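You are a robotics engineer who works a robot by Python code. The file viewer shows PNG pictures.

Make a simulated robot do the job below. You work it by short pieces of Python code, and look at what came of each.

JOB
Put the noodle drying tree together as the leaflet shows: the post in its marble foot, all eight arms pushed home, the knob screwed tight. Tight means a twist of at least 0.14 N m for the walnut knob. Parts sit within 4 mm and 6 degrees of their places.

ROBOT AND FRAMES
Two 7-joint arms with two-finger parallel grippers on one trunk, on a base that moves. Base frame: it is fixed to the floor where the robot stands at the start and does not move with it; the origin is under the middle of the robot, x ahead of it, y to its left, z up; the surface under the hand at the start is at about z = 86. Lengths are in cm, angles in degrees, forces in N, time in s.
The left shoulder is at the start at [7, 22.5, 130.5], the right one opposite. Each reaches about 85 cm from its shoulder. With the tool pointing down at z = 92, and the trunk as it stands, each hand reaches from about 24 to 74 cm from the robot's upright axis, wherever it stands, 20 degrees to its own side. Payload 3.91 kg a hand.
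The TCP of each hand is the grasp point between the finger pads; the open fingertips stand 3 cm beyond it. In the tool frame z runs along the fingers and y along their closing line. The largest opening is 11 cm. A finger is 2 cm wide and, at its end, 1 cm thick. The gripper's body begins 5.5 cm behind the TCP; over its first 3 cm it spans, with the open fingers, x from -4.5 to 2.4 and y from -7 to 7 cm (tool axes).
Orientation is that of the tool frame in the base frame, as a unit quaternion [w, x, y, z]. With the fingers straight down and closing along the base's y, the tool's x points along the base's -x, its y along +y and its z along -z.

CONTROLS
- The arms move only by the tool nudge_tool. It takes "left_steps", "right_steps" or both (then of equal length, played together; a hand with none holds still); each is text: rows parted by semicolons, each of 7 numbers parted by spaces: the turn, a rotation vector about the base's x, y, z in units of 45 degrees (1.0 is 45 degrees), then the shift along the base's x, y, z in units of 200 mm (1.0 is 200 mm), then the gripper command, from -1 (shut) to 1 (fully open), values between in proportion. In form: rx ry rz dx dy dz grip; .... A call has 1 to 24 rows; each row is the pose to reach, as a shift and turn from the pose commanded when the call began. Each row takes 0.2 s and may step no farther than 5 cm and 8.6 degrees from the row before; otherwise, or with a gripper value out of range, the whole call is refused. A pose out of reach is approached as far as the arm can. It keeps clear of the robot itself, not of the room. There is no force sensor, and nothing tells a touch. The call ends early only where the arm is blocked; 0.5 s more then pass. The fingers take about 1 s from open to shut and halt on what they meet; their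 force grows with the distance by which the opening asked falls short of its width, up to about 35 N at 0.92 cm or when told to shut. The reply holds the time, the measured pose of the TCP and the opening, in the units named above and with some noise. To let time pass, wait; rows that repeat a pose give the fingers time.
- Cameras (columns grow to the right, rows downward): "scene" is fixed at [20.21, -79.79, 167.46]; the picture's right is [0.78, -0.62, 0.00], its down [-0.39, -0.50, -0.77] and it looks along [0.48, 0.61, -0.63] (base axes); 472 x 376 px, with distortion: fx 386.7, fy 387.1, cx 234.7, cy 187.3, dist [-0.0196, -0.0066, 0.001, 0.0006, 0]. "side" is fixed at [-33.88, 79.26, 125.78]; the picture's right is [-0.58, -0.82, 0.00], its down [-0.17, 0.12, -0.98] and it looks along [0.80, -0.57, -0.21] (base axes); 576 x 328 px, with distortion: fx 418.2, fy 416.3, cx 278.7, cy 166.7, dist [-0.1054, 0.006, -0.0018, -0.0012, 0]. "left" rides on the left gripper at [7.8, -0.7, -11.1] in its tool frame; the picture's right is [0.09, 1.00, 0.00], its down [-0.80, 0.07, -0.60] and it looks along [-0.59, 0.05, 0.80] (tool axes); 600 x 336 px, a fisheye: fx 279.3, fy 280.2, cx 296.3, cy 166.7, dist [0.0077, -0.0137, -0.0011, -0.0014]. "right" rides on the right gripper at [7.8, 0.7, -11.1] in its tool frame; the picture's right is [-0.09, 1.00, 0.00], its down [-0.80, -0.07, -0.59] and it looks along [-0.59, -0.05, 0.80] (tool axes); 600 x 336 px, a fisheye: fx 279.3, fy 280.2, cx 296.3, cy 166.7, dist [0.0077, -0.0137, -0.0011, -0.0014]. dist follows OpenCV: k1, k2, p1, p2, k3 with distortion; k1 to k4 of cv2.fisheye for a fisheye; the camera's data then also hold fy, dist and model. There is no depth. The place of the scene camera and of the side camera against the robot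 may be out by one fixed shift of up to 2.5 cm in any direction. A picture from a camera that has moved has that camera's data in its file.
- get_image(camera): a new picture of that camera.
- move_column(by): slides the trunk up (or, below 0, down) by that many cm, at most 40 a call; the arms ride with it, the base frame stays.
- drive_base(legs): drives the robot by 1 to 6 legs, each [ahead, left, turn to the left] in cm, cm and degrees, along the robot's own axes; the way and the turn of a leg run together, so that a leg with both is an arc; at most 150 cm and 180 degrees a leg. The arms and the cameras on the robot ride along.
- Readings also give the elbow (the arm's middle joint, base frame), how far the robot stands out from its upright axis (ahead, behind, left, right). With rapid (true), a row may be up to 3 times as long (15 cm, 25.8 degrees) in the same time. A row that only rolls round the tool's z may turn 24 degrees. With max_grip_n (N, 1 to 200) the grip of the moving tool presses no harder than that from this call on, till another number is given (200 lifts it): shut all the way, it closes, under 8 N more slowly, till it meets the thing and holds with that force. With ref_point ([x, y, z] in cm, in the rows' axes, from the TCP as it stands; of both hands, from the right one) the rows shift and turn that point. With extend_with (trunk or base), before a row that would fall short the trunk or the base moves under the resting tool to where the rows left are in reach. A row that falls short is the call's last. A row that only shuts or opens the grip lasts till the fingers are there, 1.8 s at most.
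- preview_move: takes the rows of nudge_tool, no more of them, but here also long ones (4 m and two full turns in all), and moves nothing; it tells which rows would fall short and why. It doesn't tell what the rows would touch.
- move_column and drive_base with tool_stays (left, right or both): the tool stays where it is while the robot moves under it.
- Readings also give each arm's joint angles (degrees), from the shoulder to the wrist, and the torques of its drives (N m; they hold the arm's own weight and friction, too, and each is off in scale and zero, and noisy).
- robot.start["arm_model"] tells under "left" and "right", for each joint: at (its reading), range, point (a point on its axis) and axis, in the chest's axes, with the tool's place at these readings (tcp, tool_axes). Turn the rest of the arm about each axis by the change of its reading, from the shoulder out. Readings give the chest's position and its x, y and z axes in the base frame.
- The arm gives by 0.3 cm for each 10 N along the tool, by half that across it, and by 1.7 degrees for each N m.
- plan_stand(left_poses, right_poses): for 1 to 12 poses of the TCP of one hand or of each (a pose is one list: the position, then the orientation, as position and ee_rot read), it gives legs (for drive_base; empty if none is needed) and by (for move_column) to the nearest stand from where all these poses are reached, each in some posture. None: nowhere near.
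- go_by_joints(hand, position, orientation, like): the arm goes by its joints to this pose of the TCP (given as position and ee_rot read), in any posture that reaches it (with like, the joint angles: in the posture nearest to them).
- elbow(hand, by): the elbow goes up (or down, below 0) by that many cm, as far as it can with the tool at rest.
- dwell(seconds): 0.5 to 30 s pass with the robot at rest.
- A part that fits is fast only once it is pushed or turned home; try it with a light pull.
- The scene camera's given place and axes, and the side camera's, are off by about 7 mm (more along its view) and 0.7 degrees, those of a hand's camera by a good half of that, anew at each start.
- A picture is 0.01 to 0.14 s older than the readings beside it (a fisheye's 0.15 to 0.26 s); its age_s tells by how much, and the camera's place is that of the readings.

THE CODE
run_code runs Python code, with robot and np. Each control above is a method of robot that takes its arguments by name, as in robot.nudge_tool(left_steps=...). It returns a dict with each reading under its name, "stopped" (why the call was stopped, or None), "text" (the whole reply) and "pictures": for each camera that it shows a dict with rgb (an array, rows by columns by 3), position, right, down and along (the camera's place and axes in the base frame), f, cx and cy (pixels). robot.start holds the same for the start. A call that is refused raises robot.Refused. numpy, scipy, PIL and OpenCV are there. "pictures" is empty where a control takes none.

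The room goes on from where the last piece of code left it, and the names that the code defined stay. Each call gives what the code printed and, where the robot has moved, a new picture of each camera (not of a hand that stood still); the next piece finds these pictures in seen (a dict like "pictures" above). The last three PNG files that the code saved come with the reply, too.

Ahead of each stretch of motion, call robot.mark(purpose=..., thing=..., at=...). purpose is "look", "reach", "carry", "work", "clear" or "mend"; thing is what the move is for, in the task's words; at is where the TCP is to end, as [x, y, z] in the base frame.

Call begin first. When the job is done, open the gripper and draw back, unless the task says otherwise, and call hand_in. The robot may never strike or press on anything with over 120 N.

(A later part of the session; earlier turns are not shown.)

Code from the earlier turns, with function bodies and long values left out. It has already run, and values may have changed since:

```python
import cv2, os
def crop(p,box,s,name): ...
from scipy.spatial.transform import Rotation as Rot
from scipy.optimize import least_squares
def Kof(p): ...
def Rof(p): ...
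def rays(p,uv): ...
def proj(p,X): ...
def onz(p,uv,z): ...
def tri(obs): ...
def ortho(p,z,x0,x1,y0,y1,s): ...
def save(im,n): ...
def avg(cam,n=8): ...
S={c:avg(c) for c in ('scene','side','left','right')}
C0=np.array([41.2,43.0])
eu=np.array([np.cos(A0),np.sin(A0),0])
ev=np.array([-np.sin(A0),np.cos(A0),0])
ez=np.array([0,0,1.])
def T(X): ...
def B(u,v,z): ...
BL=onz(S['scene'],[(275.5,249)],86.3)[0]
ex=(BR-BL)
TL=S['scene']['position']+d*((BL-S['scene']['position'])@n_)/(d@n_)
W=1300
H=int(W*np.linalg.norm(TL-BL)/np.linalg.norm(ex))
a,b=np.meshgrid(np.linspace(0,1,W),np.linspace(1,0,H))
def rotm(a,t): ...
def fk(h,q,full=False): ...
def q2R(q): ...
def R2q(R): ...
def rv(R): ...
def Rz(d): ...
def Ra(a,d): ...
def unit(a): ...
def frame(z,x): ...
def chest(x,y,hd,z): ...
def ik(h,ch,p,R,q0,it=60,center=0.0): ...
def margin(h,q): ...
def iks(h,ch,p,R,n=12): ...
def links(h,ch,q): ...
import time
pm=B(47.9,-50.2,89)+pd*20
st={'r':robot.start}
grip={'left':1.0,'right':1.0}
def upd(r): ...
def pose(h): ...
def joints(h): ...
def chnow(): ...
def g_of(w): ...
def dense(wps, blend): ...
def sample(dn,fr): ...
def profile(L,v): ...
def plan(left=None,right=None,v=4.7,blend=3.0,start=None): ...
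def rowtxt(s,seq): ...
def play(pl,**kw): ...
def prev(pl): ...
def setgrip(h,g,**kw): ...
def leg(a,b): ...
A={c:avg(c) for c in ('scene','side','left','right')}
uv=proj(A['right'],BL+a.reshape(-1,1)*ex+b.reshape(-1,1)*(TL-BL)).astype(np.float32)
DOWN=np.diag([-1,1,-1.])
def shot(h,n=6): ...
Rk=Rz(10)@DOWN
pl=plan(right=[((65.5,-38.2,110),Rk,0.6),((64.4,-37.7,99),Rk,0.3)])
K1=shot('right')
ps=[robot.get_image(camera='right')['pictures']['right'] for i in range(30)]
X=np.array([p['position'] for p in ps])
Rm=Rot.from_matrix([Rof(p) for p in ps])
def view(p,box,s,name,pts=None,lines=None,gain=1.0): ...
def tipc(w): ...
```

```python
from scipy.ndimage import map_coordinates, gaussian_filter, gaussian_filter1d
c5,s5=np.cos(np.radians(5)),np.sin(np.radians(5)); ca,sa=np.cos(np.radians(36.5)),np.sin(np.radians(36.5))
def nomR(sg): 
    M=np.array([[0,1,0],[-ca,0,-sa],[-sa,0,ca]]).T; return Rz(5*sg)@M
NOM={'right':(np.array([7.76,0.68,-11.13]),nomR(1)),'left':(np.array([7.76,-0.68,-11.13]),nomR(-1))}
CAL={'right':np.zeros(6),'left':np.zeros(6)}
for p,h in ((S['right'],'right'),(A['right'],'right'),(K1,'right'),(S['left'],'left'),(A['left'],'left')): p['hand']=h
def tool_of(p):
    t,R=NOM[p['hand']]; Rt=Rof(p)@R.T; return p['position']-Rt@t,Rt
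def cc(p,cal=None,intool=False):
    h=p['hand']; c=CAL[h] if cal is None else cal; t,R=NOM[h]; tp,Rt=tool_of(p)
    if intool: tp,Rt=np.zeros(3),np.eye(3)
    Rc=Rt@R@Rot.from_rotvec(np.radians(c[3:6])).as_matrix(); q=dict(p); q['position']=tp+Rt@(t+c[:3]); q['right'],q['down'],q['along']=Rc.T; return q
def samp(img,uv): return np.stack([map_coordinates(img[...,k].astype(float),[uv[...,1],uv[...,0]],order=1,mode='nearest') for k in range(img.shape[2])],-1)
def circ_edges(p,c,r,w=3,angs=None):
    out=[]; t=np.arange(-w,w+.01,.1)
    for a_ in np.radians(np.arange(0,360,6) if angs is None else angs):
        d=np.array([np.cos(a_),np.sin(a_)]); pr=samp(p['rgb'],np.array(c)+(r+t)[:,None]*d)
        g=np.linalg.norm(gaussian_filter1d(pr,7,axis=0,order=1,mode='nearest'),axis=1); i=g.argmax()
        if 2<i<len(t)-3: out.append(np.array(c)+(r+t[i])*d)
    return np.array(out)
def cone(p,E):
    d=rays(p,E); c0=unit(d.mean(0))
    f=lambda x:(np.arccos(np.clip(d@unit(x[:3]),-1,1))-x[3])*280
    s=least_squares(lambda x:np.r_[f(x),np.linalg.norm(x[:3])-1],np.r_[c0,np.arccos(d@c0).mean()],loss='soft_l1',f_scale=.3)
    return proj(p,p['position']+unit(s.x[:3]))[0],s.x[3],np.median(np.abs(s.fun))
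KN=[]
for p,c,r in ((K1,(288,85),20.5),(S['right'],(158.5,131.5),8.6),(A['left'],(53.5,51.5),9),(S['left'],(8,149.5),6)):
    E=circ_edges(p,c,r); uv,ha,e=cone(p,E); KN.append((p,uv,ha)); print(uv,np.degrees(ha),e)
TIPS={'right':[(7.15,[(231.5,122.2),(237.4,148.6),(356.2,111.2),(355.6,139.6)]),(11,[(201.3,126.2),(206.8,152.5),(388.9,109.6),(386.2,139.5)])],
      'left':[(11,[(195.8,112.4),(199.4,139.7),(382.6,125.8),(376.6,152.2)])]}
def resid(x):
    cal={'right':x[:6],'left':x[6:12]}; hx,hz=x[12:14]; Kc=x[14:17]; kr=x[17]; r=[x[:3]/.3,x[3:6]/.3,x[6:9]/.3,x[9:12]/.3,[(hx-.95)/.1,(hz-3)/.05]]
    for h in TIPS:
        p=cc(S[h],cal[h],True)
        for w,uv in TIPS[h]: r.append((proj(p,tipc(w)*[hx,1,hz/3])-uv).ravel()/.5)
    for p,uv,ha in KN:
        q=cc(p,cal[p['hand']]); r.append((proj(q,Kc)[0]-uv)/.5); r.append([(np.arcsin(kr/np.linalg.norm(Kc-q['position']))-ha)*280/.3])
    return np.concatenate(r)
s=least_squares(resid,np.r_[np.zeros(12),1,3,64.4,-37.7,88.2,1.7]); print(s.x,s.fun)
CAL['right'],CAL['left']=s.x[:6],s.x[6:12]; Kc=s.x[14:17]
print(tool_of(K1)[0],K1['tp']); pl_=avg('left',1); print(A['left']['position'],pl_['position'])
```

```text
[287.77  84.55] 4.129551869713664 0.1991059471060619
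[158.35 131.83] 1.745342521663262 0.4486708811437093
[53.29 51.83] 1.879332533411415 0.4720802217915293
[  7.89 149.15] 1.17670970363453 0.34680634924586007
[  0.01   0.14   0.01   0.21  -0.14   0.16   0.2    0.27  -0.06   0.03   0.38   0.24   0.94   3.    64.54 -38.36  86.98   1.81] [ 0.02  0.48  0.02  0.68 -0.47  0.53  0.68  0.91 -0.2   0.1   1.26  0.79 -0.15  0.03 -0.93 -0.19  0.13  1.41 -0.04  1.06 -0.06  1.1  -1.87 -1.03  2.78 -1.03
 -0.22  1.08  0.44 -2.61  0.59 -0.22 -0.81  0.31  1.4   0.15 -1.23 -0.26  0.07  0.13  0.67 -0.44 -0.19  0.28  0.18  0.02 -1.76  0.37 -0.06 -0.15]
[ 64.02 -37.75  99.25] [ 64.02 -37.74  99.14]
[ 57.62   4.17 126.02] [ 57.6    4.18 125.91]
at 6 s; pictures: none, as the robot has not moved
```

```python
GU,GV=np.meshgrid(np.arange(600),np.arange(336)); GUV=np.stack([GU.ravel(),GV.ravel()],1).astype(float)
def handmask(p,extra=0):
    m=np.full((336,600),255,np.uint8); q=cc(p,None,True); w=p.get('open',11)
    def box(x0,x1,y0,y1,z0,z1):
        pts=np.array([[x,y,z] for x in np.linspace(x0,x1,4) for y in np.linspace(y0,y1,9) for z in np.linspace(z0,z1,5)])
        cv2.fillConvexPoly(m,cv2.convexHull(proj(q,pts).astype(np.int32)),0)
    for sg in (-1,1):
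        box(-1.3,1.3,sg*(w/2-.2-extra),sg*(w/2+1.4),-5.5,3.2); box(-1.4,1.4,sg*(w/2-.2-extra),sg*(w/2+2),-5.5,1)
    box(-4.5,2.6,-7.2,7.2,-11,-5.4)
    m[((GU-p['cx'])**2+(GV-p['cy'])**2)>300**2]=0
    return m
def onplane(p,uv,pt,n):
    d=rays(p,uv); t=((pt-p['position'])@n)/(d@n); t[t<0]=1e4; return p['position']+d*t[:,None]
def match(pi,pj,pt,n,maxd=6,win=13):
    a,b=cc(pi),cc(pj); X=onplane(a,GUV,pt,n); uv=proj(b,X).astype(np.float32); mx,my=uv[:,0].reshape(336,600),uv[:,1].reshape(336,600)
    g=lambda im:cv2.cvtColor(im,cv2.COLOR_RGB2GRAY)
    Ia=g(a['rgb']); Ib=cv2.remap(g(b['rgb']),mx,my,cv2.INTER_CUBIC)
    m=cv2.erode(handmask(pi)&cv2.remap(handmask(pj),mx,my,cv2.INTER_NEAREST),np.ones((win,win),np.uint8),borderValue=0)
    def nrm(I):
        I=gaussian_filter(I.astype(float),.8); d=I-gaussian_filter(I,5); return np.clip(128+50*d/np.sqrt(gaussian_filter(d*d,6)+30),0,255).astype(np.uint8)
    Na,Nb=nrm(Ia),nrm(Ib)
    f=cv2.goodFeaturesToTrack(Na,500,.12,6,mask=m,blockSize=7)
    if f is None: return np.zeros((0,2)),np.zeros((0,2))
    f2,s1,_=cv2.calcOpticalFlowPyrLK(Na,Nb,f,None,winSize=(win,win),maxLevel=1); f3,s2,_=cv2.calcOpticalFlowPyrLK(Nb,Na,f2,None,winSize=(win,win),maxLevel=1)
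    f,f2,f3=f[:,0],f2[:,0],f3[:,0]; ok=(s1[:,0]>0)&(s2[:,0]>0)&(np.linalg.norm(f-f3,axis=1)<.25)&(np.linalg.norm(f-f2,axis=1)<maxd)
    for i in np.where(ok)[0]:
        x=cv2.getRectSubPix(Na,(win,win),tuple(map(float,f[i]))).astype(float).ravel(); y=cv2.getRectSubPix(Nb,(win,win),tuple(map(float,f2[i]))).astype(float).ravel()
        if np.corrcoef(x,y)[0,1]<.9: ok[i]=False
    if not ok.any(): return np.zeros((0,2)),np.zeros((0,2))
    return f[ok].astype(float),proj(b,onplane(a,f2[ok],pt,n))
def epi(a,b,ua,ub):
    da,db=rays(a,ua),rays(b,ub); t=unit(b['position']-a['position']); na=np.cross(t,da); nb=np.cross(t,db)
    return 280*(na*db).sum(1)/np.sqrt((na**2).sum(1)+(nb**2).sum(1))
def tri2(a,b,ua,ub):
    da,db=rays(a,ua),rays(b,ub); t=b['position']-a['position']; c=(da*db).sum(1); s_=((da@t)-c*(db@t))/(1-c*c); return a['position']+da*s_[:,None]
VW=[S['right'],A['right'],K1,S['left'],A['left']]; MT=[]
nl=unit(np.cross(ex,TL-BL))
for i in range(5):
    for j in range(i+1,5):
        for pt,n in ((np.array([0,0,86.]),ez),(np.array([0,0,88.5]),ez),(BL-ez,nl)):
            ua,ub=match(VW[i],VW[j],pt,n)
            if len(ua): 
                e=epi(cc(VW[i]),cc(VW[j]),ua,ub); k=np.abs(e)<4; MT.append((VW[i],VW[j],ua[k],ub[k])); print(i,j,k.sum(),np.round(np.median(e),2),end=' | ')
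def resid2(x):
    cal={'right':x[:6],'left':x[6:12]}
    return np.r_[resid(x),np.concatenate([epi(cc(a,cal[a['hand']]),cc(b,cal[b['hand']]),ua,ub)/.5 for a,b,ua,ub in MT if len(ua)])]
s=least_squares(resid2,s.x,loss='soft_l1'); print(); print(s.x,np.median(np.abs(s.fun[50:])),s.fun[:50]); print(np.sqrt(np.diag(np.linalg.inv(s.jac.T@s.jac))))
CAL['right'],CAL['left']=s.x[:6],s.x[6:12]; Kc=s.x[14:17]
XX=np.vstack([tri2(cc(a),cc(b),ua,ub) for a,b,ua,ub in MT if len(ua)]); print(np.histogram(XX[:,2],np.arange(83,91,.25)))
```

```text
0 1 8 -0.67 | 0 1 9 -0.55 | 0 1 2 -1.07 | 0 2 6 0.49 | 0 2 7 0.41 | 0 2 4 0.83 | 0 3 10 -0.46 | 0 3 8 -0.12 | 0 4 15 -0.75 | 0 4 13 -0.87 | 0 4 2 -0.93 | 1 2 7 -0.18 | 1 2 2 -0.44 | 1 2 12 -0.53 | 1 3 1 -0.76 | 1 4 5 -0.48 | 1 4 2 -0.19 | 1 4 5 -0.05 | 2 4 2 -0.07 | 3 4 9 0.13 | 3 4 7 -0.41 | 3 4 8 -0.31 | 
[  0.09   0.22   0.03  -0.12  -0.43   0.32   0.31   0.29  -0.02  -0.37   0.33   0.27   0.94   3.    64.57 -38.39  87.11   1.79] 0.4138040667803303 [ 0.29  0.74  0.09 -0.4  -1.42  1.07  1.03  0.95 -0.07 -1.24  1.08  0.89 -0.14 -0.01 -0.6   0.15  0.8   1.48 -0.15  0.56  0.11  0.51 -1.29 -0.5   3.7  -0.8
 -0.26  0.35  0.63 -3.39  0.41 -0.03 -0.8   0.3   1.04 -0.08 -1.62 -0.65 -0.13  0.52  0.46  0.95 -0.49  0.09 -1.11 -0.48 -1.93  0.25 -0.58 -0.29]
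[0.03 0.02 0.07 0.08 0.06 0.06 0.05 0.04 0.07 0.13 0.09 0.06 0.01 0.05 0.08 0.05 0.19 0.03]
(array([ 0,  0,  1,  0,  0,  2,  6,  1,  1,  4,  0, 16, 13, 17,  6, 14,  5,  4,  5,  5,  3, 14,  3,  0,  3,  2,  1,  0,  0,  0,  1]), array([83.  , 83.25, 83.5 , 83.75, 84.  , 84.25, 84.5 , 84.75, 85.  , 85.25, 85.5 , 85.75, 86.  , 86.25, 86.5 , 86.75, 87.  , 87.25, 87.5 , 87.75, 88.  ,
       88.25, 88.5 , 88.75, 89.  , 89.25, 89.5 , 89.75, 90.  , 90.25, 90.5 , 90.75]))
at 6 s; pictures: none, as the robot has not moved
```

```python
def sync(h,n=1):
    p=avg(h,n); p['hand']=h; p['open']=st['r'][h+'_opening']; p['tp'],p['tR']=tool_of(p); return p
_pose0=pose
def pose(h):
    p=robot.get_image(camera=h)['pictures'][h]; p['hand']=h; return tool_of(p)
def shot(h,n=8): return sync(h,n)
Kp=onz(cc(K1),[KN[0][1]],87.7)[0]; print(Kp)
r=play(plan(right=[((Kp[0],Kp[1],95),Rk,0.15),((Kp[0],Kp[1],89.7),Rk,0.05)],v=4))
K2=shot('right'); q=cc(K2); uv=proj(q,Kp)[0]; print(uv, _pose0('right')[0],K2['tp'])
view(K2,(200,70,400,200),6,'a.png',[uv],gain=1.4);
```

```text
[ 64.33 -38.38  87.7 ]
right T [  8.03 -84.28  89.28] err [ 0.12 -0.02 -0.42] [ 0.24  0.09 -0.2 ] open 5.74 q [  90.    20.8 -119.3   98.9  -60.7   -4.4  157.4] elb [  -2.77 -107.02  129.8 ]
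[294.68 141.7 ] [ 64.47 -38.25  89.22] [ 64.45 -38.4   89.28]
at 7 s; pictures: scene, right, side, a.png
```

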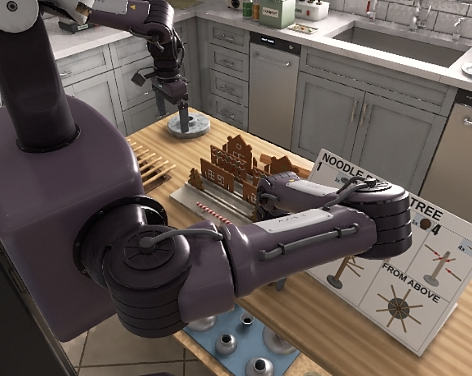

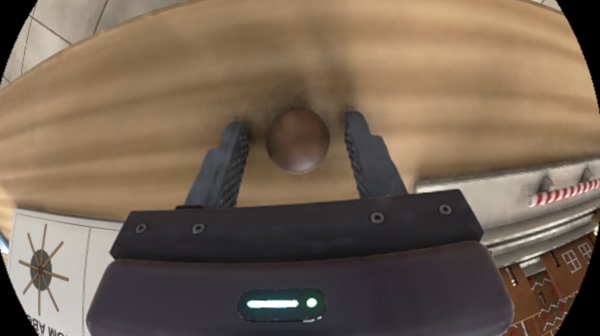

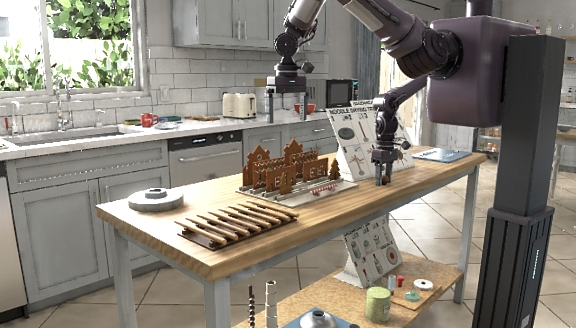

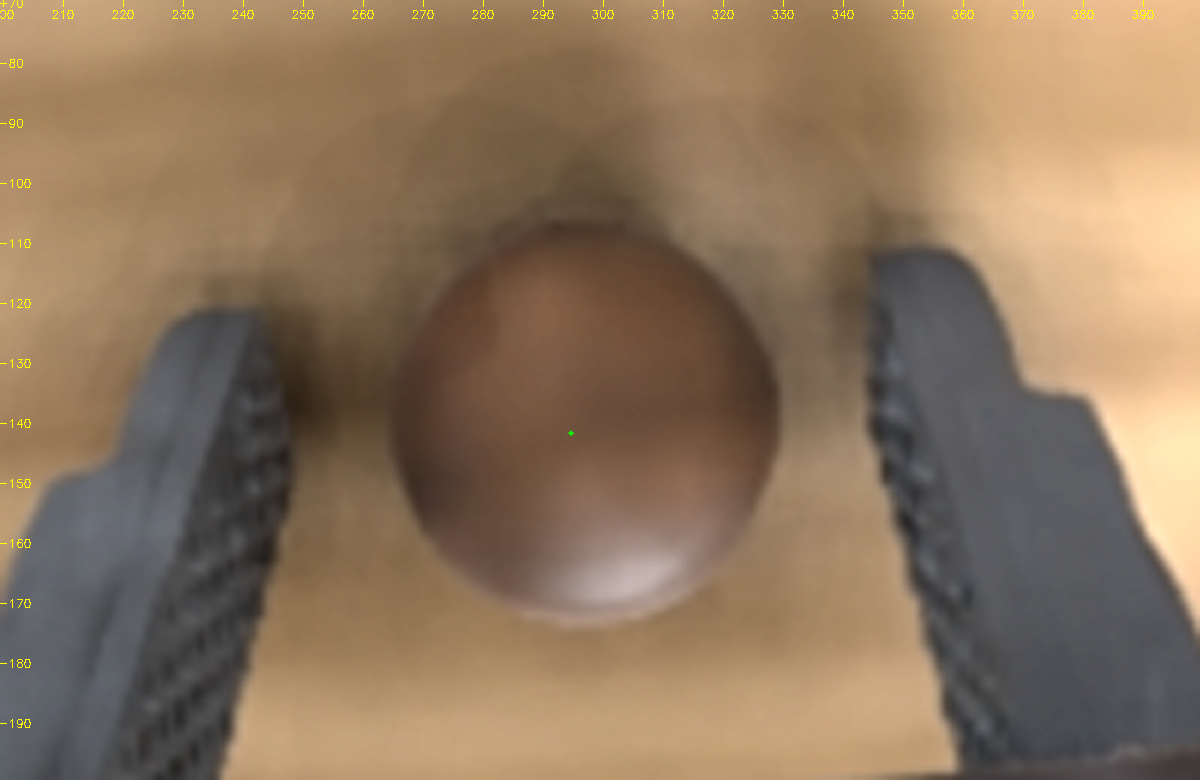

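```python
E=circ_edges(K2,(297,141),32.3,angs=np.r_[np.arange(-55,236,4)]); uv,ha,e=cone(K2,E); print(uv,np.degrees(ha),e)
KN=[KN[0],(K2,uv,ha)]
TIPS['right'].append((5.75,[(242.6,121.2),(248.8,148.0),(345.0,112.2),(344.2,140.2)]))
for pj in VW:
    for pt,n in ((np.array([0,0,86.]),ez),(BL-ez,nl)):
        ua,ub=match(pj,K2,pt,n)
        if len(ua): e=epi(cc(pj),cc(K2),ua,ub); k=np.abs(e)<4; MT.append((pj,K2,ua[k],ub[k])); print(k.sum(),end=' ')
s=least_squares(resid2,s.x,loss='soft_l1'); print(); print(s.x,s.fun[:52]); print(np.sqrt(np.diag(np.linalg.inv(s.jac.T@s.jac))))
CAL['right'],CAL['left']=s.x[:6],s.x[6:12]; Kc=s.x[14:17]
print('knob in tool',K2['tR'].T@(Kc-K2['tp']))
for kr in (1.7,1.75,1.8):
    q=cc(K2); X=q['position']+rays(q,uv)[0]*kr/np.sin(ha); print(kr,X,K2['tR'].T@(X-K2['tp']))
    q=cc(K1); X=q['position']+rays(q,KN[0][1])[0]*kr/np.sin(KN[0][2]); print(kr,X)
```

```text
[297.22 140.25] 6.638385327125384 0.2978316379603971
2 7 11 
[  0.12   0.2    0.07  -0.32  -0.35   0.38   0.37   0.25   0.01  -0.66   0.41   0.29   0.93   3.    64.52 -38.25  87.24   1.77] [ 0.4   0.66  0.23 -1.06 -1.17  1.25  1.25  0.84  0.05 -2.19  1.36  0.97 -0.19 -0.06 -0.72  0.23  0.67  1.24  0.11  0.48  0.31  0.08 -1.53 -0.38  3.47 -0.99
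  0.04  0.23  0.88 -3.85  0.42 -0.37  0.03  0.42 -1.99  0.01  0.02  0.52  0.37  0.15 -0.81  0.07  1.03 -0.03 -1.65 -1.06  2.69 -0.23  0.19 -0.74  0.14 -0.12]
[0.03 0.02 0.06 0.08 0.05 0.07 0.05 0.04 0.07 0.13 0.09 0.06 0.01 0.05 0.13 0.04 0.24 0.03]
knob in tool [-0.09  0.13  2.05]
1.7 [ 64.18 -38.26  87.79] [0.25 0.18 1.49]
1.7 [ 64.21 -38.36  88.14]
1.75 [ 64.4  -38.24  87.42] [0.02 0.16 1.86]
1.75 [ 64.45 -38.37  87.49]
1.8 [ 64.62 -38.22  87.05] [-0.2   0.14  2.23]
1.8 [ 64.69 -38.37  86.83]
at 7 s; pictures: none, as the robot has not moved
```

```python
p,R=pose('right'); d=R[:,1]*0.15
r=upd(robot.nudge_tool(right_steps='0 0 0 %.5f %.5f 0 -0.2; 0 0 0 %.5f %.5f 0 -1'%(d[0]/20,d[1]/20,d[0]/20,d[1]/20))); grip['right']=-1
print(r['text'])
K3=shot('right'); print(K3['tp']); view(K3,(200,70,400,200),6,'a.png',gain=1.4);
```

```text
t: 8.2
left_position: [65.53, 4.91, 114.84]
left_ee_rot: [-0.001, -0.003, 1.0, -0.001]
left_opening: 10.99
left_joint angles: [-21.2, 128.9, 19.6, 111.3, -69.2, 30.7, 131.1]
left_joint torques: [10.67, 6.49, 6.96, -4.73, -0.16, -0.13, -0.02]
left_elbow: [37.52, 13.75, 148.04]
right_position: [64.35, -38.19, 89.25]
right_ee_rot: [-0.002, -0.085, 0.996, -0.001]
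right_opening: 3.36
right_joint angles: [89.9, 20.3, -119.1, 98.5, -61.1, -4.2, 157.6]
right_joint torques: [16.59, 1.88, 6.45, -0.05, 0.04, 0.03, -0.01]
right_elbow: [57.97, -62.71, 130.0]
right joints allow a turn about the tool's z of: [20.0, -340.0]
trunk travel left (down, up): [-80.0, 14.0]
robot x, y, heading: [22.27, -31.81, 0.3]
stands out: [48.6, 26.5, 53.7, 38.4]
chest position: [22.76, -31.26, 130.78]
chest axes: [[1.0, 0.0058, -0.0039], [-0.0058, 1.0, -0.0012], [0.0039, 0.0012, 1.0]]
[ 64.32 -38.29  89.35]
at 8 s; pictures: scene, right, side, a.png
```

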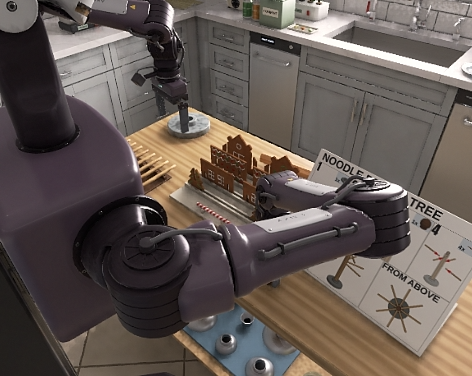

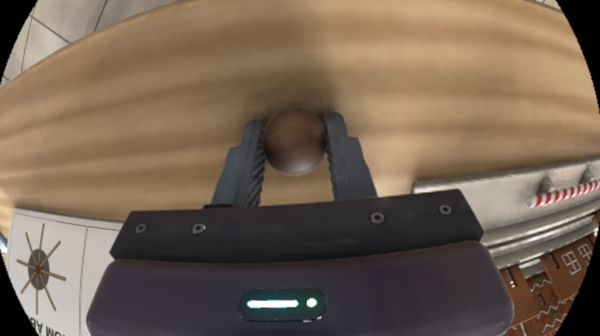

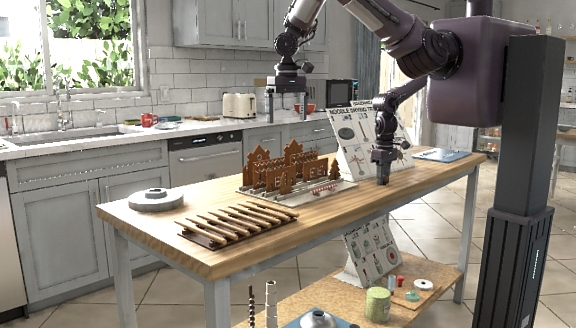

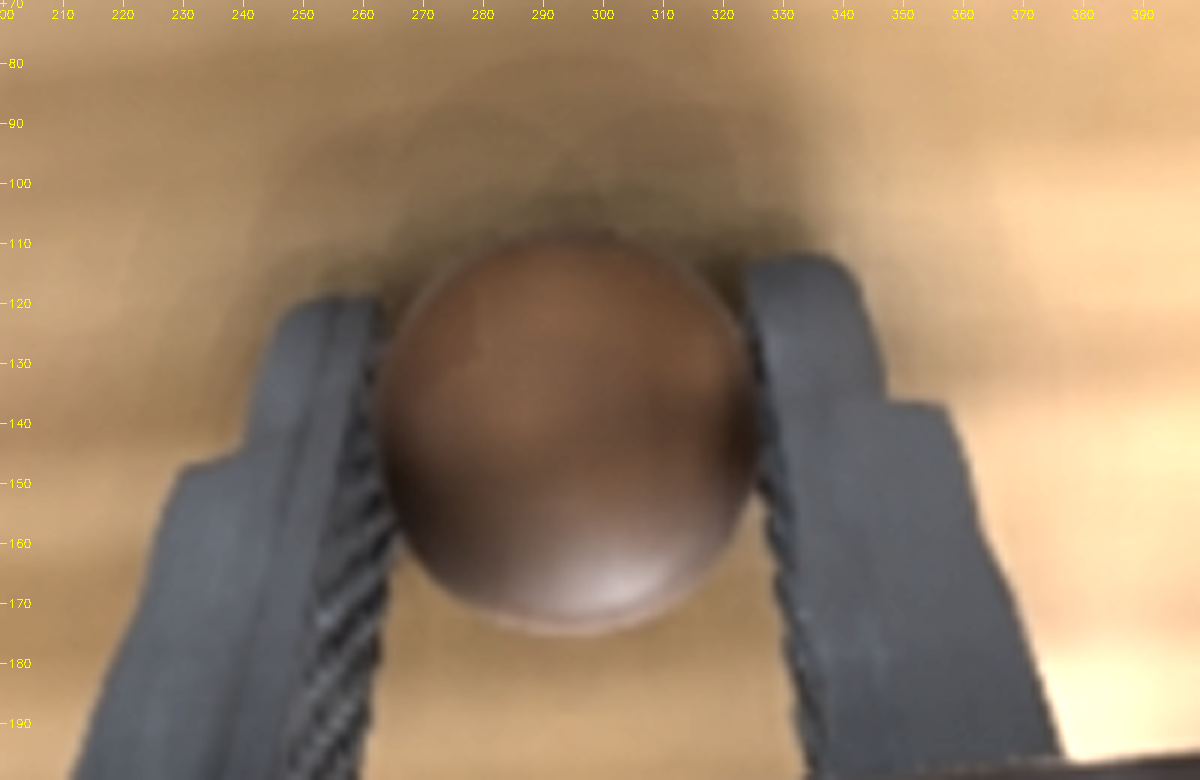

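```python
p,R=pose('right'); tgt=np.array([60,-50,114.])
robot.mark(purpose='carry',thing='walnut knob',at=tgt.tolist())
r=play(plan(right=[(p+[0,0,8],R),(tgt,Rz(10)@R)]))
K4=shot('right')
robot.mark(purpose='reach',thing='post',at=pm.round(1).tolist())
c=B(-32,-71,0); stand1=(c[0],c[1],10.5-50); ch=chnow(); cur=(*(ch[0]-ch[1][:,0]*.5)[:2],np.degrees(np.arctan2(ch[1][1,0],ch[1][0,0])))
lg=leg(cur,stand1); print(cur,lg)
r=upd(robot.drive_base(legs=[lg])); print(r['text']); print(T(pose('left')[0]),T(pose('right')[0]))
```

```text
right T [  1.4  -94.72 114.25] err [-0.16  0.12  0.25] [ 0.15 -0.13  0.12] open 3.38 q [ 136.9   47.8 -120.8  129.2  -75.6   26.7  146.9] elb [ -17.75 -116.57  145.19]
(np.float64(22.120010969636933), np.float64(-31.412899536026856), np.float64(0.33226591877826034)) [0.95, -0.99, -39.83]
t: 13.2
left_position: [79.28, -31.88, 114.8]
left_ee_rot: [-0.002, 0.333, 0.943, -0.001]
left_opening: 10.99
left_joint angles: [-20.9, 129.2, 19.7, 111.0, -69.6, 31.2, 130.9]
left_joint torques: [10.59, 6.67, 6.98, -4.91, -0.06, -0.1, 0.05]
left_elbow: [63.67, -7.36, 147.76]
right_position: [40.38, -70.76, 114.19]
right_ee_rot: [0.0, 0.169, 0.986, -0.001]
right_opening: 3.38
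right_joint angles: [136.9, 47.8, -120.8, 129.2, -75.7, 26.7, 146.9]
right_joint torques: [10.85, -1.93, 5.71, -3.94, -0.02, -0.01, -0.02]
right_elbow: [13.14, -81.04, 145.32]
trunk travel left (down, up): [-79.9, 14.1]
robot x, y, heading: [22.95, -32.74, -38.9]
stands out: [48.6, 26.5, 53.6, 50.9]
chest position: [23.27, -32.91, 130.4]
chest axes: [[0.7784, -0.6278, -0.0032], [0.6278, 0.7784, -0.0011], [0.0032, -0.0012, 1.0]]
[ 23.73 -80.46 114.8 ] [ -21.63 -111.7   114.14]
at 13 s; pictures: scene, right, left, side
```

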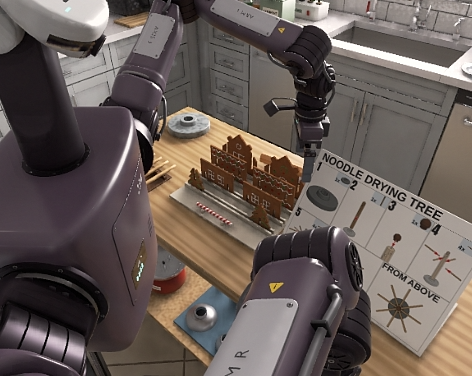

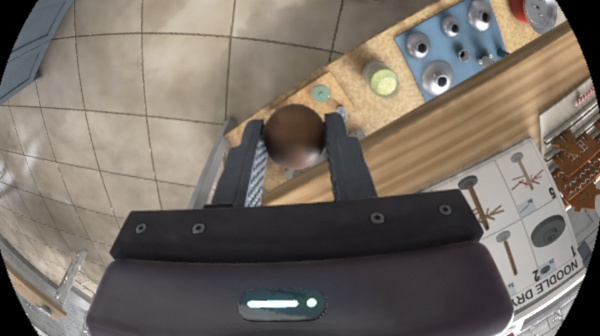

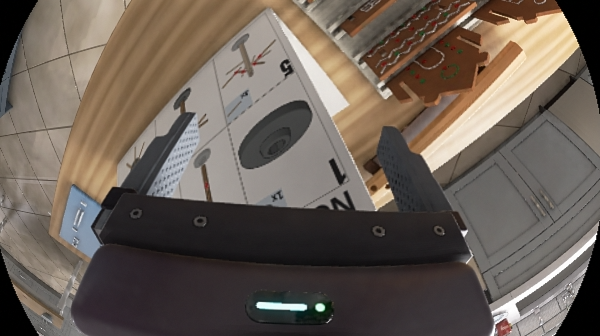

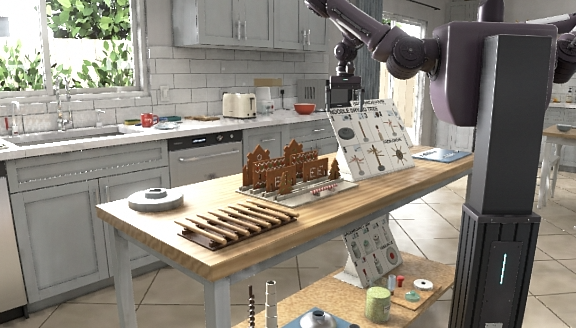

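```python
L1=shot('left',12); K5=shot('right')
view(L1,(330,10,570,215),5,'a.png',gain=1.1)
def orthoT(p,z,u0,u1,v0,v1,s,name=None,gain=1):
    us=np.arange(u1,u0,-1/s); vs=np.arange(v1,v0,-1/s); U,V=np.meshgrid(us,vs,indexing='ij')
    X=np.r_[C0,0]+U.reshape(-1,1)*eu+V.reshape(-1,1)*ev+z*ez; uv=proj(p,X).astype(np.float32)
    im=np.ascontiguousarray(np.clip(cv2.remap(p['rgb'],uv[:,0].reshape(U.shape),uv[:,1].reshape(U.shape),cv2.INTER_CUBIC)*float(gain),0,255).astype(np.uint8))
    stp=5 if s<35 else 2
    for u in np.arange(np.ceil(u0/stp)*stp,u1,stp):
        r_=int((u1-u)*s); cv2.putText(im,'%g'%u,(2,r_+4),0,.4,(0,255,255),1)
        for v in np.arange(np.ceil(v0/stp)*stp,v1,stp): cv2.circle(im,(int((v1-v)*s),r_),1,(0,255,255),-1)
    for v in np.arange(np.ceil(v0/stp)*stp,v1,stp): cv2.putText(im,'%g'%v,(int((v1-v)*s)-12,12),0,.4,(0,255,255),1)
    if name: save(im,name)
    return im
orthoT(cc(L1),89,30,65,-100,-42,20,'b.png');
orthoT(cc(A['right']),89,30,65,-100,-42,20,'c.png');
```

```text
at 13 s; pictures: a.png, b.png, c.png
```

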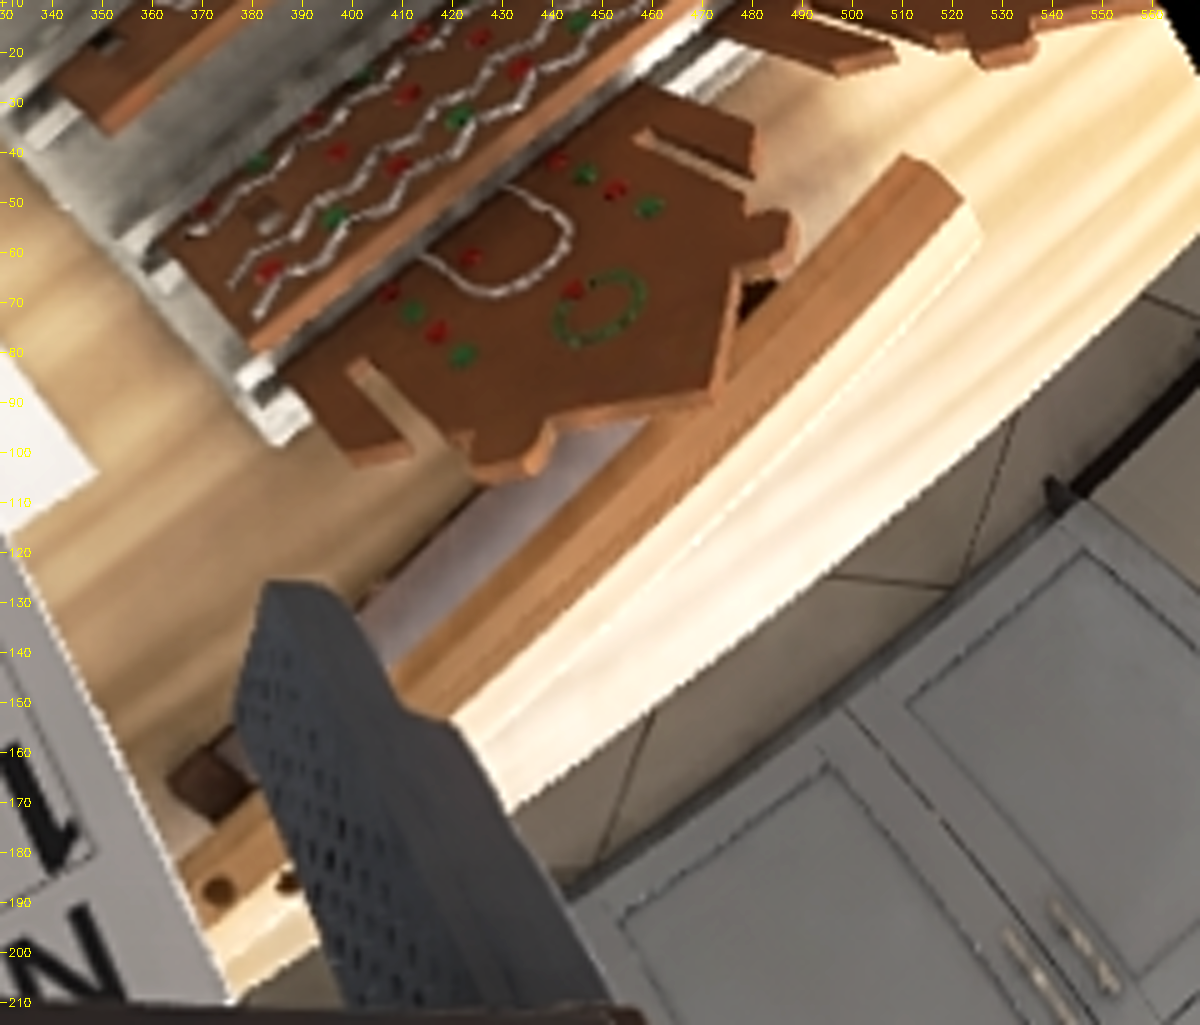

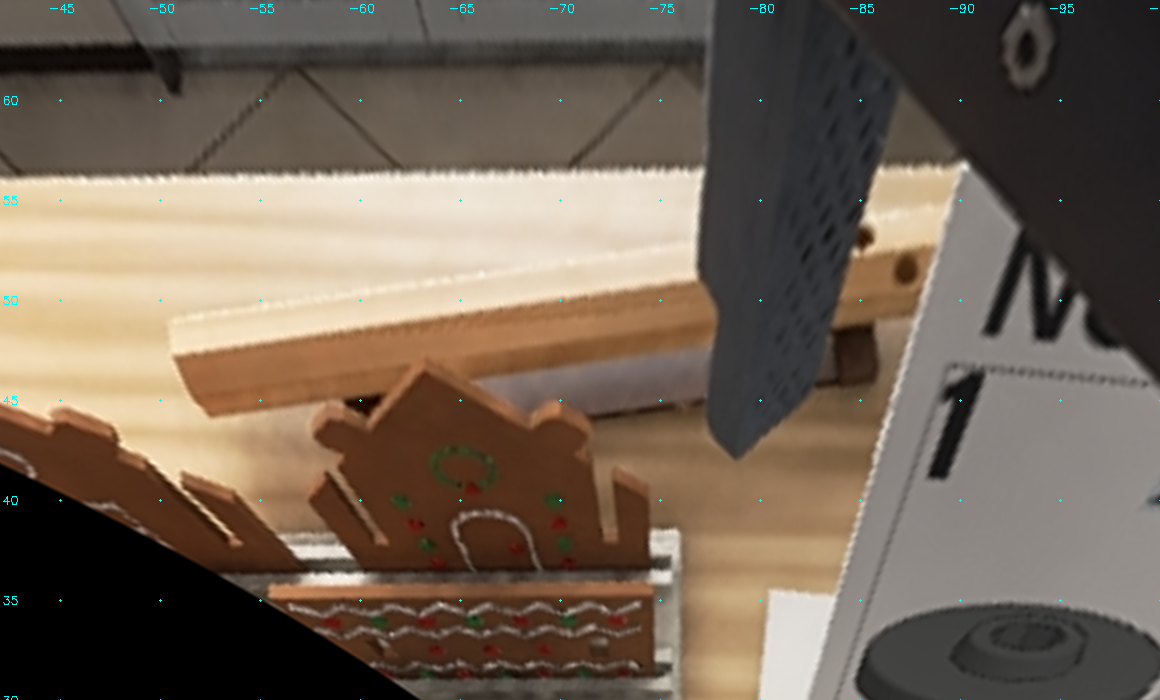

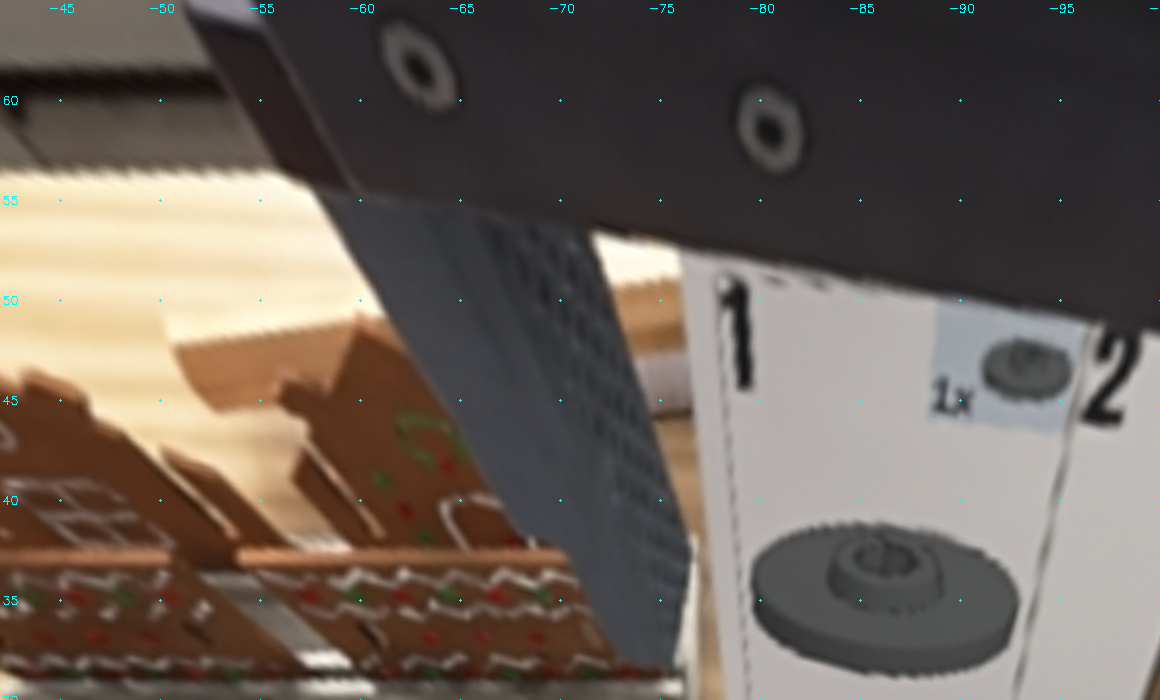

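```python
e1=tri([(cc(L1),(522.3,49.3)),(cc(A['right']),(495.7,153.3))]); print(e1,T(e1[0]))
pd=unit(6.3*eu-38*ev); pb=B(46.6,-51.3,88.8); pm=pb+pd*20; print(T(pm))
Rp=frame(-ez,-pd); p,R=pose('left')
way=[(B(27,-71,120),Rz(-12)@R,0.6),(B(42,-69,118),Rp,0.4),(pm+[0,0,19],Rp,0.3)]
pl=plan(left=way+[(pm+[0,0,1],Rp)]); prev(pl)
def sim(h,pl,ch=None,q=None,every=2,center=1):
    ch=ch or chnow(); q=joints(h) if q is None else q
    for i,(p,R,g) in enumerate(pl[1][h]):
        q,e=ik(h,ch,p,R,q,it=25,center=center)
        if i%every==0 or i==len(pl[1][h])-1:
            Lk=T(links(h,ch,q)); print(i,'e%.2f'%e,np.round(q).astype(int),'elb',Lk[3].round(0),'wr',Lk[5].round(0),'tcp',Lk[7].round(0))
    return q
sim('left',pl)
```

```text
(array([95.55,  0.03, 91.18]), [0.18, 0.18]) [ 45.61 -52.15  91.18]
[ 49.87 -71.03  88.8 ]
14 rows; left hand would fall short: row 11, 12, 13, 14 (row 11: joint 1 at its end (1 is at the shoulder); short by 1.3 cm and 0.0 degrees; another posture of the arm reaches the last pose; with extend_with the robot looks for a place from which the rows are in reach)
0 e0.00 [-17 129  15 110 -71  32 124] elb [ 12. -52. 148.] wr [ 24. -78. 135.] tcp [ 24. -78. 116.]
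2 e0.00 [ -2 130   0 106 -74  37 100] elb [  9. -49. 150.] wr [ 28. -71. 139.] tcp [ 28. -71. 120.]
4 e0.00 [-17 135  -3  87 -67  44  78] elb [ 11. -54. 150.] wr [ 36. -70. 138.] tcp [ 36. -70. 119.]
6 e0.00 [-37 137  -2  66 -58  52  67] elb [ 15. -60. 147.] wr [ 44. -70. 134.] tcp [ 44. -70. 115.]
8 e0.00 [-60 138   3  48 -45  58  72] elb [ 18. -64. 140.] wr [ 49. -71. 127.] tcp [ 49. -71. 108.]
10 e2.09 [-65 138  -3  53 -23  54  90] elb [ 19. -64. 138.] wr [ 48. -70. 119.] tcp [ 48. -70. 100.]
12 e7.46 [-65 142 -24  64  23  41 125] elb [ 18. -66. 139.] wr [ 45. -68. 115.] tcp [ 45. -71.  96.]
13 e10.76 [-65 133  -4  57 -23  56  79] elb [ 19. -62. 137.] wr [ 47. -66. 116.] tcp [ 45. -67.  97.]
at 13 s; pictures: scene, side
```

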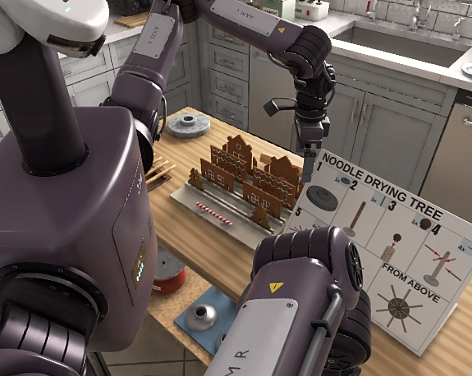

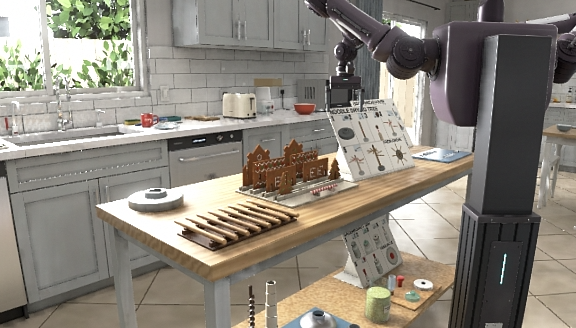

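```python
def azv(a): return np.array([np.cos(np.radians(a)),np.sin(np.radians(a)),0.])
def holdR(a): return frame(-azv(a),-ez)
def insR(a,tilt=25,roll=0):
    d=-azv(a); R=frame(-ez*np.cos(np.radians(tilt))+d*np.sin(np.radians(tilt)),-d); return Ra(d,roll)@R
t0=time.time()
for zc in (130,140):
  ch=chest(0,0,0,zc)
  for X,Y in ((47,5),(50,-3)):
    print('zc',zc,'tree',X,Y)
    for a in (60,90,120,150,180):
        sol=iks('left',ch,np.array([X,Y,106.]),holdR(a),10)
        print('  L',a,[(np.round(q).astype(int).tolist(),np.round(links('left',ch,q)[3]).astype(int).tolist()) for q in sol[:2]])
    for k,a in enumerate((0,-30,-60,-90,-135,180,135,90,45)):
        sol=iks('right',ch,np.array([X,Y,118.])+azv(a)*10,insR(a),10)
        print('  R',a,[(np.round(q).astype(int).tolist(),np.round(links('right',ch,q)[3]).astype(int).tolist()) for q in sol[:3]])
print(time.time()-t0)
```

```text
zc 130 tree 47 5
  L 60 [([74, 37, -99, 71, -34, 82, 34], [31, 39, 123]), ([75, 38, -105, 74, -9, 82, 54], [31, 39, 123])]
  L 90 [([47, 55, -72, 97, -16, 48, 50], [21, 46, 118]), ([29, 45, -42, 94, -46, 43, 33], [19, 43, 112])]
  L 120 [([-6, 24, -7, 113, -45, 8, 25], [6, 34, 103]), ([42, 63, -83, 115, 17, 14, 56], [17, 48, 119])]
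  L 150 [([28, 53, -82, 123, 44, -15, 35], [16, 45, 113]), ([2, 45, -52, 124, 27, -11, 26], [9, 43, 108])]
  L 180 [([-10, 12, -51, 118, 53, -8, -10], [3, 27, 101]), ([96, 14, -137, 120, -19, -107, 154], [36, 28, 132])]
  R 0 []
  R -30 [([123, -7, -145, 54, -43, 85, 17], [33, -18, 145])]
  R -60 [([120, 19, -116, 78, -65, 53, 36], [32, -31, 144])]
  R -90 [([117, 38, -102, 104, -64, 30, 76], [29, -40, 141]), ([-47, 146, 57, 107, -44, 37, 84], [27, -38, 147])]
  R -135 [([121, 36, -96, 127, -67, 9, 142], [29, -38, 143]), ([-48, 146, 73, 128, -58, 12, 145], [27, -38, 147])]
  R 180 []
  R 135 []
  R 90 []
  R 45 []
zc 130 tree 50 -3
  L 60 [([72, 21, -93, 56, -45, 81, 28], [34, 31, 121])]
  L 90 [([49, 40, -71, 89, -20, 42, 49], [25, 40, 115]), ([63, 42, -94, 90, 4, 43, 64], [28, 41, 119])]
  L 120 [([3, 17, -19, 106, -39, 0, 22], [11, 30, 101]), ([13, 33, -39, 108, -18, 6, 35], [14, 38, 105])]
  L 150 [([39, 36, -90, 112, 47, -24, 35], [23, 39, 110]), ([13, 30, -61, 114, 29, -17, 21], [14, 36, 104])]
  L 180 [([-2, -2, -55, 104, 55, -6, -13], [7, 20, 100]), ([92, 5, -131, 107, -8, -103, 138], [37, 23, 130])]
  R 0 []
  R -30 []
  R -60 [([122, 22, -126, 71, -69, 59, 21], [31, -32, 144])]
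  R -90 [([119, 45, -107, 99, -68, 35, 61], [27, -43, 140])]
  R -135 [([120, 51, -98, 127, -69, 11, 126], [25, -45, 140]), ([-36, 135, 55, 129, -51, 17, 131], [21, -43, 147])]
  R 180 []
  R 135 []
  R 90 []
  R 45 []
zc 140 tree 47 5
  L 60 [([66, 27, -109, 55, -13, 88, 41], [32, 35, 129]), ([62, 27, -112, 52, 30, 89, 78], [31, 34, 127])]
  L 90 [([51, 47, -93, 82, 4, 55, 52], [24, 43, 126]), ([30, 39, -51, 76, -48, 49, 18], [20, 40, 120])]
  L 120 [([-5, 26, -16, 97, -39, 19, 14], [6, 35, 113]), ([1, 40, -35, 99, -17, 24, 27], [9, 41, 116])]
  L 150 [([20, 45, -81, 105, 46, -3, 36], [15, 42, 119]), ([7, 42, -65, 106, 36, 1, 30], [11, 41, 117])]
  L 180 [([-14, 9, -45, 102, 46, 6, 0], [1, 25, 111])]
  R 0 [([82, -22, 22, 3, -39, -114, -116], [35, -12, 138])]
  R -30 [([110, -7, -140, 50, -55, 73, 6], [35, -17, 149])]
  R -60 [([106, 22, -111, 79, -64, 40, 33], [35, -32, 147])]
  R -90 [([100, 40, -99, 105, -62, 16, 70], [31, -40, 144]), ([-61, 146, 55, 108, -41, 25, 79], [30, -38, 152])]
  R -135 [([9, 2, -37, 130, 27, -114, -30], [13, -23, 111])]
  R 180 []
  R 135 []
  R 90 []
  R 45 []
zc 140 tree 50 -3
  L 60 [([63, 13, -107, 40, 5, 89, 60], [33, 27, 126]), ([64, 12, -106, 39, -18, 89, 40], [34, 27, 127])]
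  L 90 [([50, 34, -86, 74, -5, 50, 48], [27, 37, 123]), ([42, 32, -70, 72, -26, 48, 33], [25, 36, 121])]
  L 120 [([40, 40, -89, 92, 22, 16, 51], [23, 40, 122]), ([8, 26, -37, 92, -21, 17, 21], [13, 34, 113])]
  L 150 [([7, 24, -59, 98, 28, -1, 21], [11, 33, 112]), ([25, 30, -83, 96, 45, -8, 34], [19, 36, 116])]
  L 180 [([0, 0, -57, 86, 57, 2, 3], [8, 21, 110])]
  R 0 []
  R -30 []
  R -60 [([108, 26, -118, 72, -67, 45, 20], [34, -34, 148])]
  R -90 [([102, 47, -102, 100, -65, 22, 57], [28, -43, 144]), ([-53, 142, 42, 104, -35, 33, 71], [27, -40, 154])]
  R -135 [([98, 53, -94, 128, -67, -7, 119], [27, -45, 143]), ([-49, 138, 47, 130, -42, 0, 127], [25, -42, 154])]
  R 180 [([129, 11, -118, 127, -61, -3, -159], [31, -27, 158])]
  R 135 []
  R 90 []
  R 45 []
32.452311754226685
at 13 s; pictures: none, as the robot has not moved
```

```python
def sweep(h,ch,f,a0,q0,step,lim=200,mg=4):
    q=np.array(q0,float); a=a0; last=None
    while abs(a-a0)<=lim:
        p,R=f(a); q,e=ik(h,ch,p,R,q,it=30,center=8)
        if e>.15 or margin(h,q)<mg: break
        last=(a,np.round(q).astype(int).tolist()); a+=step
    return last
t0=time.time()
for zc in (140,):
  ch=chest(0,0,0,zc)
  for X in (43,48,53):
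   for Y in (3,-5,-13):
    fl=lambda a:(np.array([X,Y,103.]),holdR(a)); fr=lambda a:(np.array([X,Y,118.])+azv(a)*9,insR(a,20))
    ql=[20,35,-60,95,0,15,35]; qr=[100,40,-99,105,-62,16,70]
    print(zc,X,Y,'L',sweep('left',ch,fl,120,ql,-7.5),sweep('left',ch,fl,120,ql,7.5),'\n      R',sweep('right',ch,fr,-90,qr,7.5),sweep('right',ch,fr,-90,qr,-7.5))
print(time.time()-t0)
```

```text
140 43 3 L (37.5, [66, 10, -125, 38, -1, 107, 44]) (202.5, [-17, -14, -45, 83, 67, 23, 0]) 
      R (-7.5, [114, -12, -137, 57, -63, 67, -16]) (-142.5, [110, 29, -101, 133, -69, -6, 156])
140 43 -5 L (37.5, [61, -2, -121, 27, 0, 106, 50]) (187.5, [-12, -11, -54, 80, 62, 18, 0]) 
      R (15.0, [116, -13, -143, 60, -67, 67, -43]) (-135.0, [106, 54, -100, 138, -70, -4, 130])
140 43 -13 L (45.0, [58, -10, -115, 20, -2, 98, 52]) (180.0, [-7, -17, -60, 68, 62, 17, 2]) 
      R (105.0, [129, -3, -123, 106, -70, 28, -98]) (-135.0, [100, 74, -93, 140, -73, -1, 112])
140 48 3 L (52.5, [63, 11, -115, 31, -8, 102, 43]) (202.5, [-7, -15, -43, 76, 67, 18, 2]) 
      R (-22.5, [111, -11, -143, 49, -57, 71, -3]) (-150.0, [109, 26, -102, 123, -70, -6, 157])
140 48 -5 L (52.5, [59, 0, -112, 21, -3, 100, 51]) (187.5, [-3, -12, -54, 73, 63, 13, 4]) 
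      R (-22.5, [112, 0, -140, 55, -67, 65, -17]) (-157.5, [110, 39, -104, 131, -72, -7, 160])
140 48 -13 L (60.0, [58, -6, -106, 22, -7, 88, 49]) (180.0, [3, -18, -60, 61, 63, 11, 8]) 
      R (-22.5, [113, 9, -141, 57, -72, 62, -28]) (-165.0, [111, 53, -105, 137, -75, -8, 158])
140 53 3 L (67.5, [60, 12, -104, 27, -11, 95, 43]) (202.5, [3, -16, -43, 67, 68, 13, 6]) 
      R (-45.0, [108, -3, -136, 46, -62, 64, 10]) (-157.5, [107, 22, -102, 113, -71, -6, 159])
140 53 -5 L (67.5, [58, 1, -103, 19, -4, 91, 51]) (187.5, [6, -13, -54, 65, 63, 7, 9]) 
      R (-45.0, [109, 7, -135, 50, -68, 61, -1]) (-165.0, [109, 33, -104, 121, -73, -7, 162])
140 53 -13 L (75.0, [56, -3, -96, 23, -12, 77, 45]) (172.5, [12, -12, -64, 60, 56, 2, 15]) 
      R (-45.0, [110, 13, -139, 51, -71, 62, -11]) (-172.5, [110, 45, -106, 126, -74, -8, 162])
4.462118625640869
at 13 s; pictures: none, as the robot has not moved
```

```python
pb=B(46.4,-52,89.4); pm=pb+pd*17.5; p,R=pose('left')
robot.mark(purpose='reach',thing='post',at=pm.round(1).tolist())
way=[(B(27,-71,119),Rz(-12)@R,0.7),(B(42,-68,118),Rp,0.4),(np.r_[pm[:2],111.5],Rp,0.3)]
pl=plan(left=way); prev(pl); r=play(pl); print(r['text'])
L2=shot('left',12); orthoT(cc(L2),90.5,33,65,-102,-55,24,'a.png',gain=1.0);
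```

```text
9 rows; every row is in reach
left T [ 49.05 -69.21 111.53] err [-0.22  0.01  0.03] [0.07 0.11 0.06] open 7.17 q [-52.7 137.9  -0.5  49.9 -50.9  59.1  66.3] elb [ 17.5  -63.08 142.39]
t: 16.2
left_position: [102.1, -16.17, 111.74]
left_ee_rot: [0.0, 0.573, 0.819, 0.0]
left_opening: 7.17
left_joint angles: [-52.7, 137.9, -0.5, 49.9, -50.9, 59.1, 66.3]
left_joint torques: [15.2, 6.9, 2.82, -7.92, -0.29, -0.16, -0.02]
left_elbow: [69.9, -15.84, 142.39]
right_position: [40.39, -70.78, 114.18]
right_ee_rot: [0.0, 0.169, 0.986, -0.001]
right_opening: 3.38
right_joint angles: [137.0, 47.9, -120.7, 129.4, -75.7, 26.8, 147.0]
right_joint torques: [11.82, -1.35, 6.02, -4.01, -0.07, 0.03, -0.09]
right_elbow: [12.58, -80.69, 145.39]
left joints allow a turn about the tool's z of: [290.0, -130.0]
trunk travel left (down, up): [-79.9, 14.1]
robot x, y, heading: [22.95, -32.74, -38.9]
stands out: [56.3, 26.5, 68.7, 51.0]
chest position: [23.37, -33.05, 130.38]
chest axes: [[0.7784, -0.6278, -0.0038], [0.6278, 0.7784, -0.0012], [0.0037, -0.0015, 1.0]]
at 16 s; pictures: scene, left, side, a.png
```

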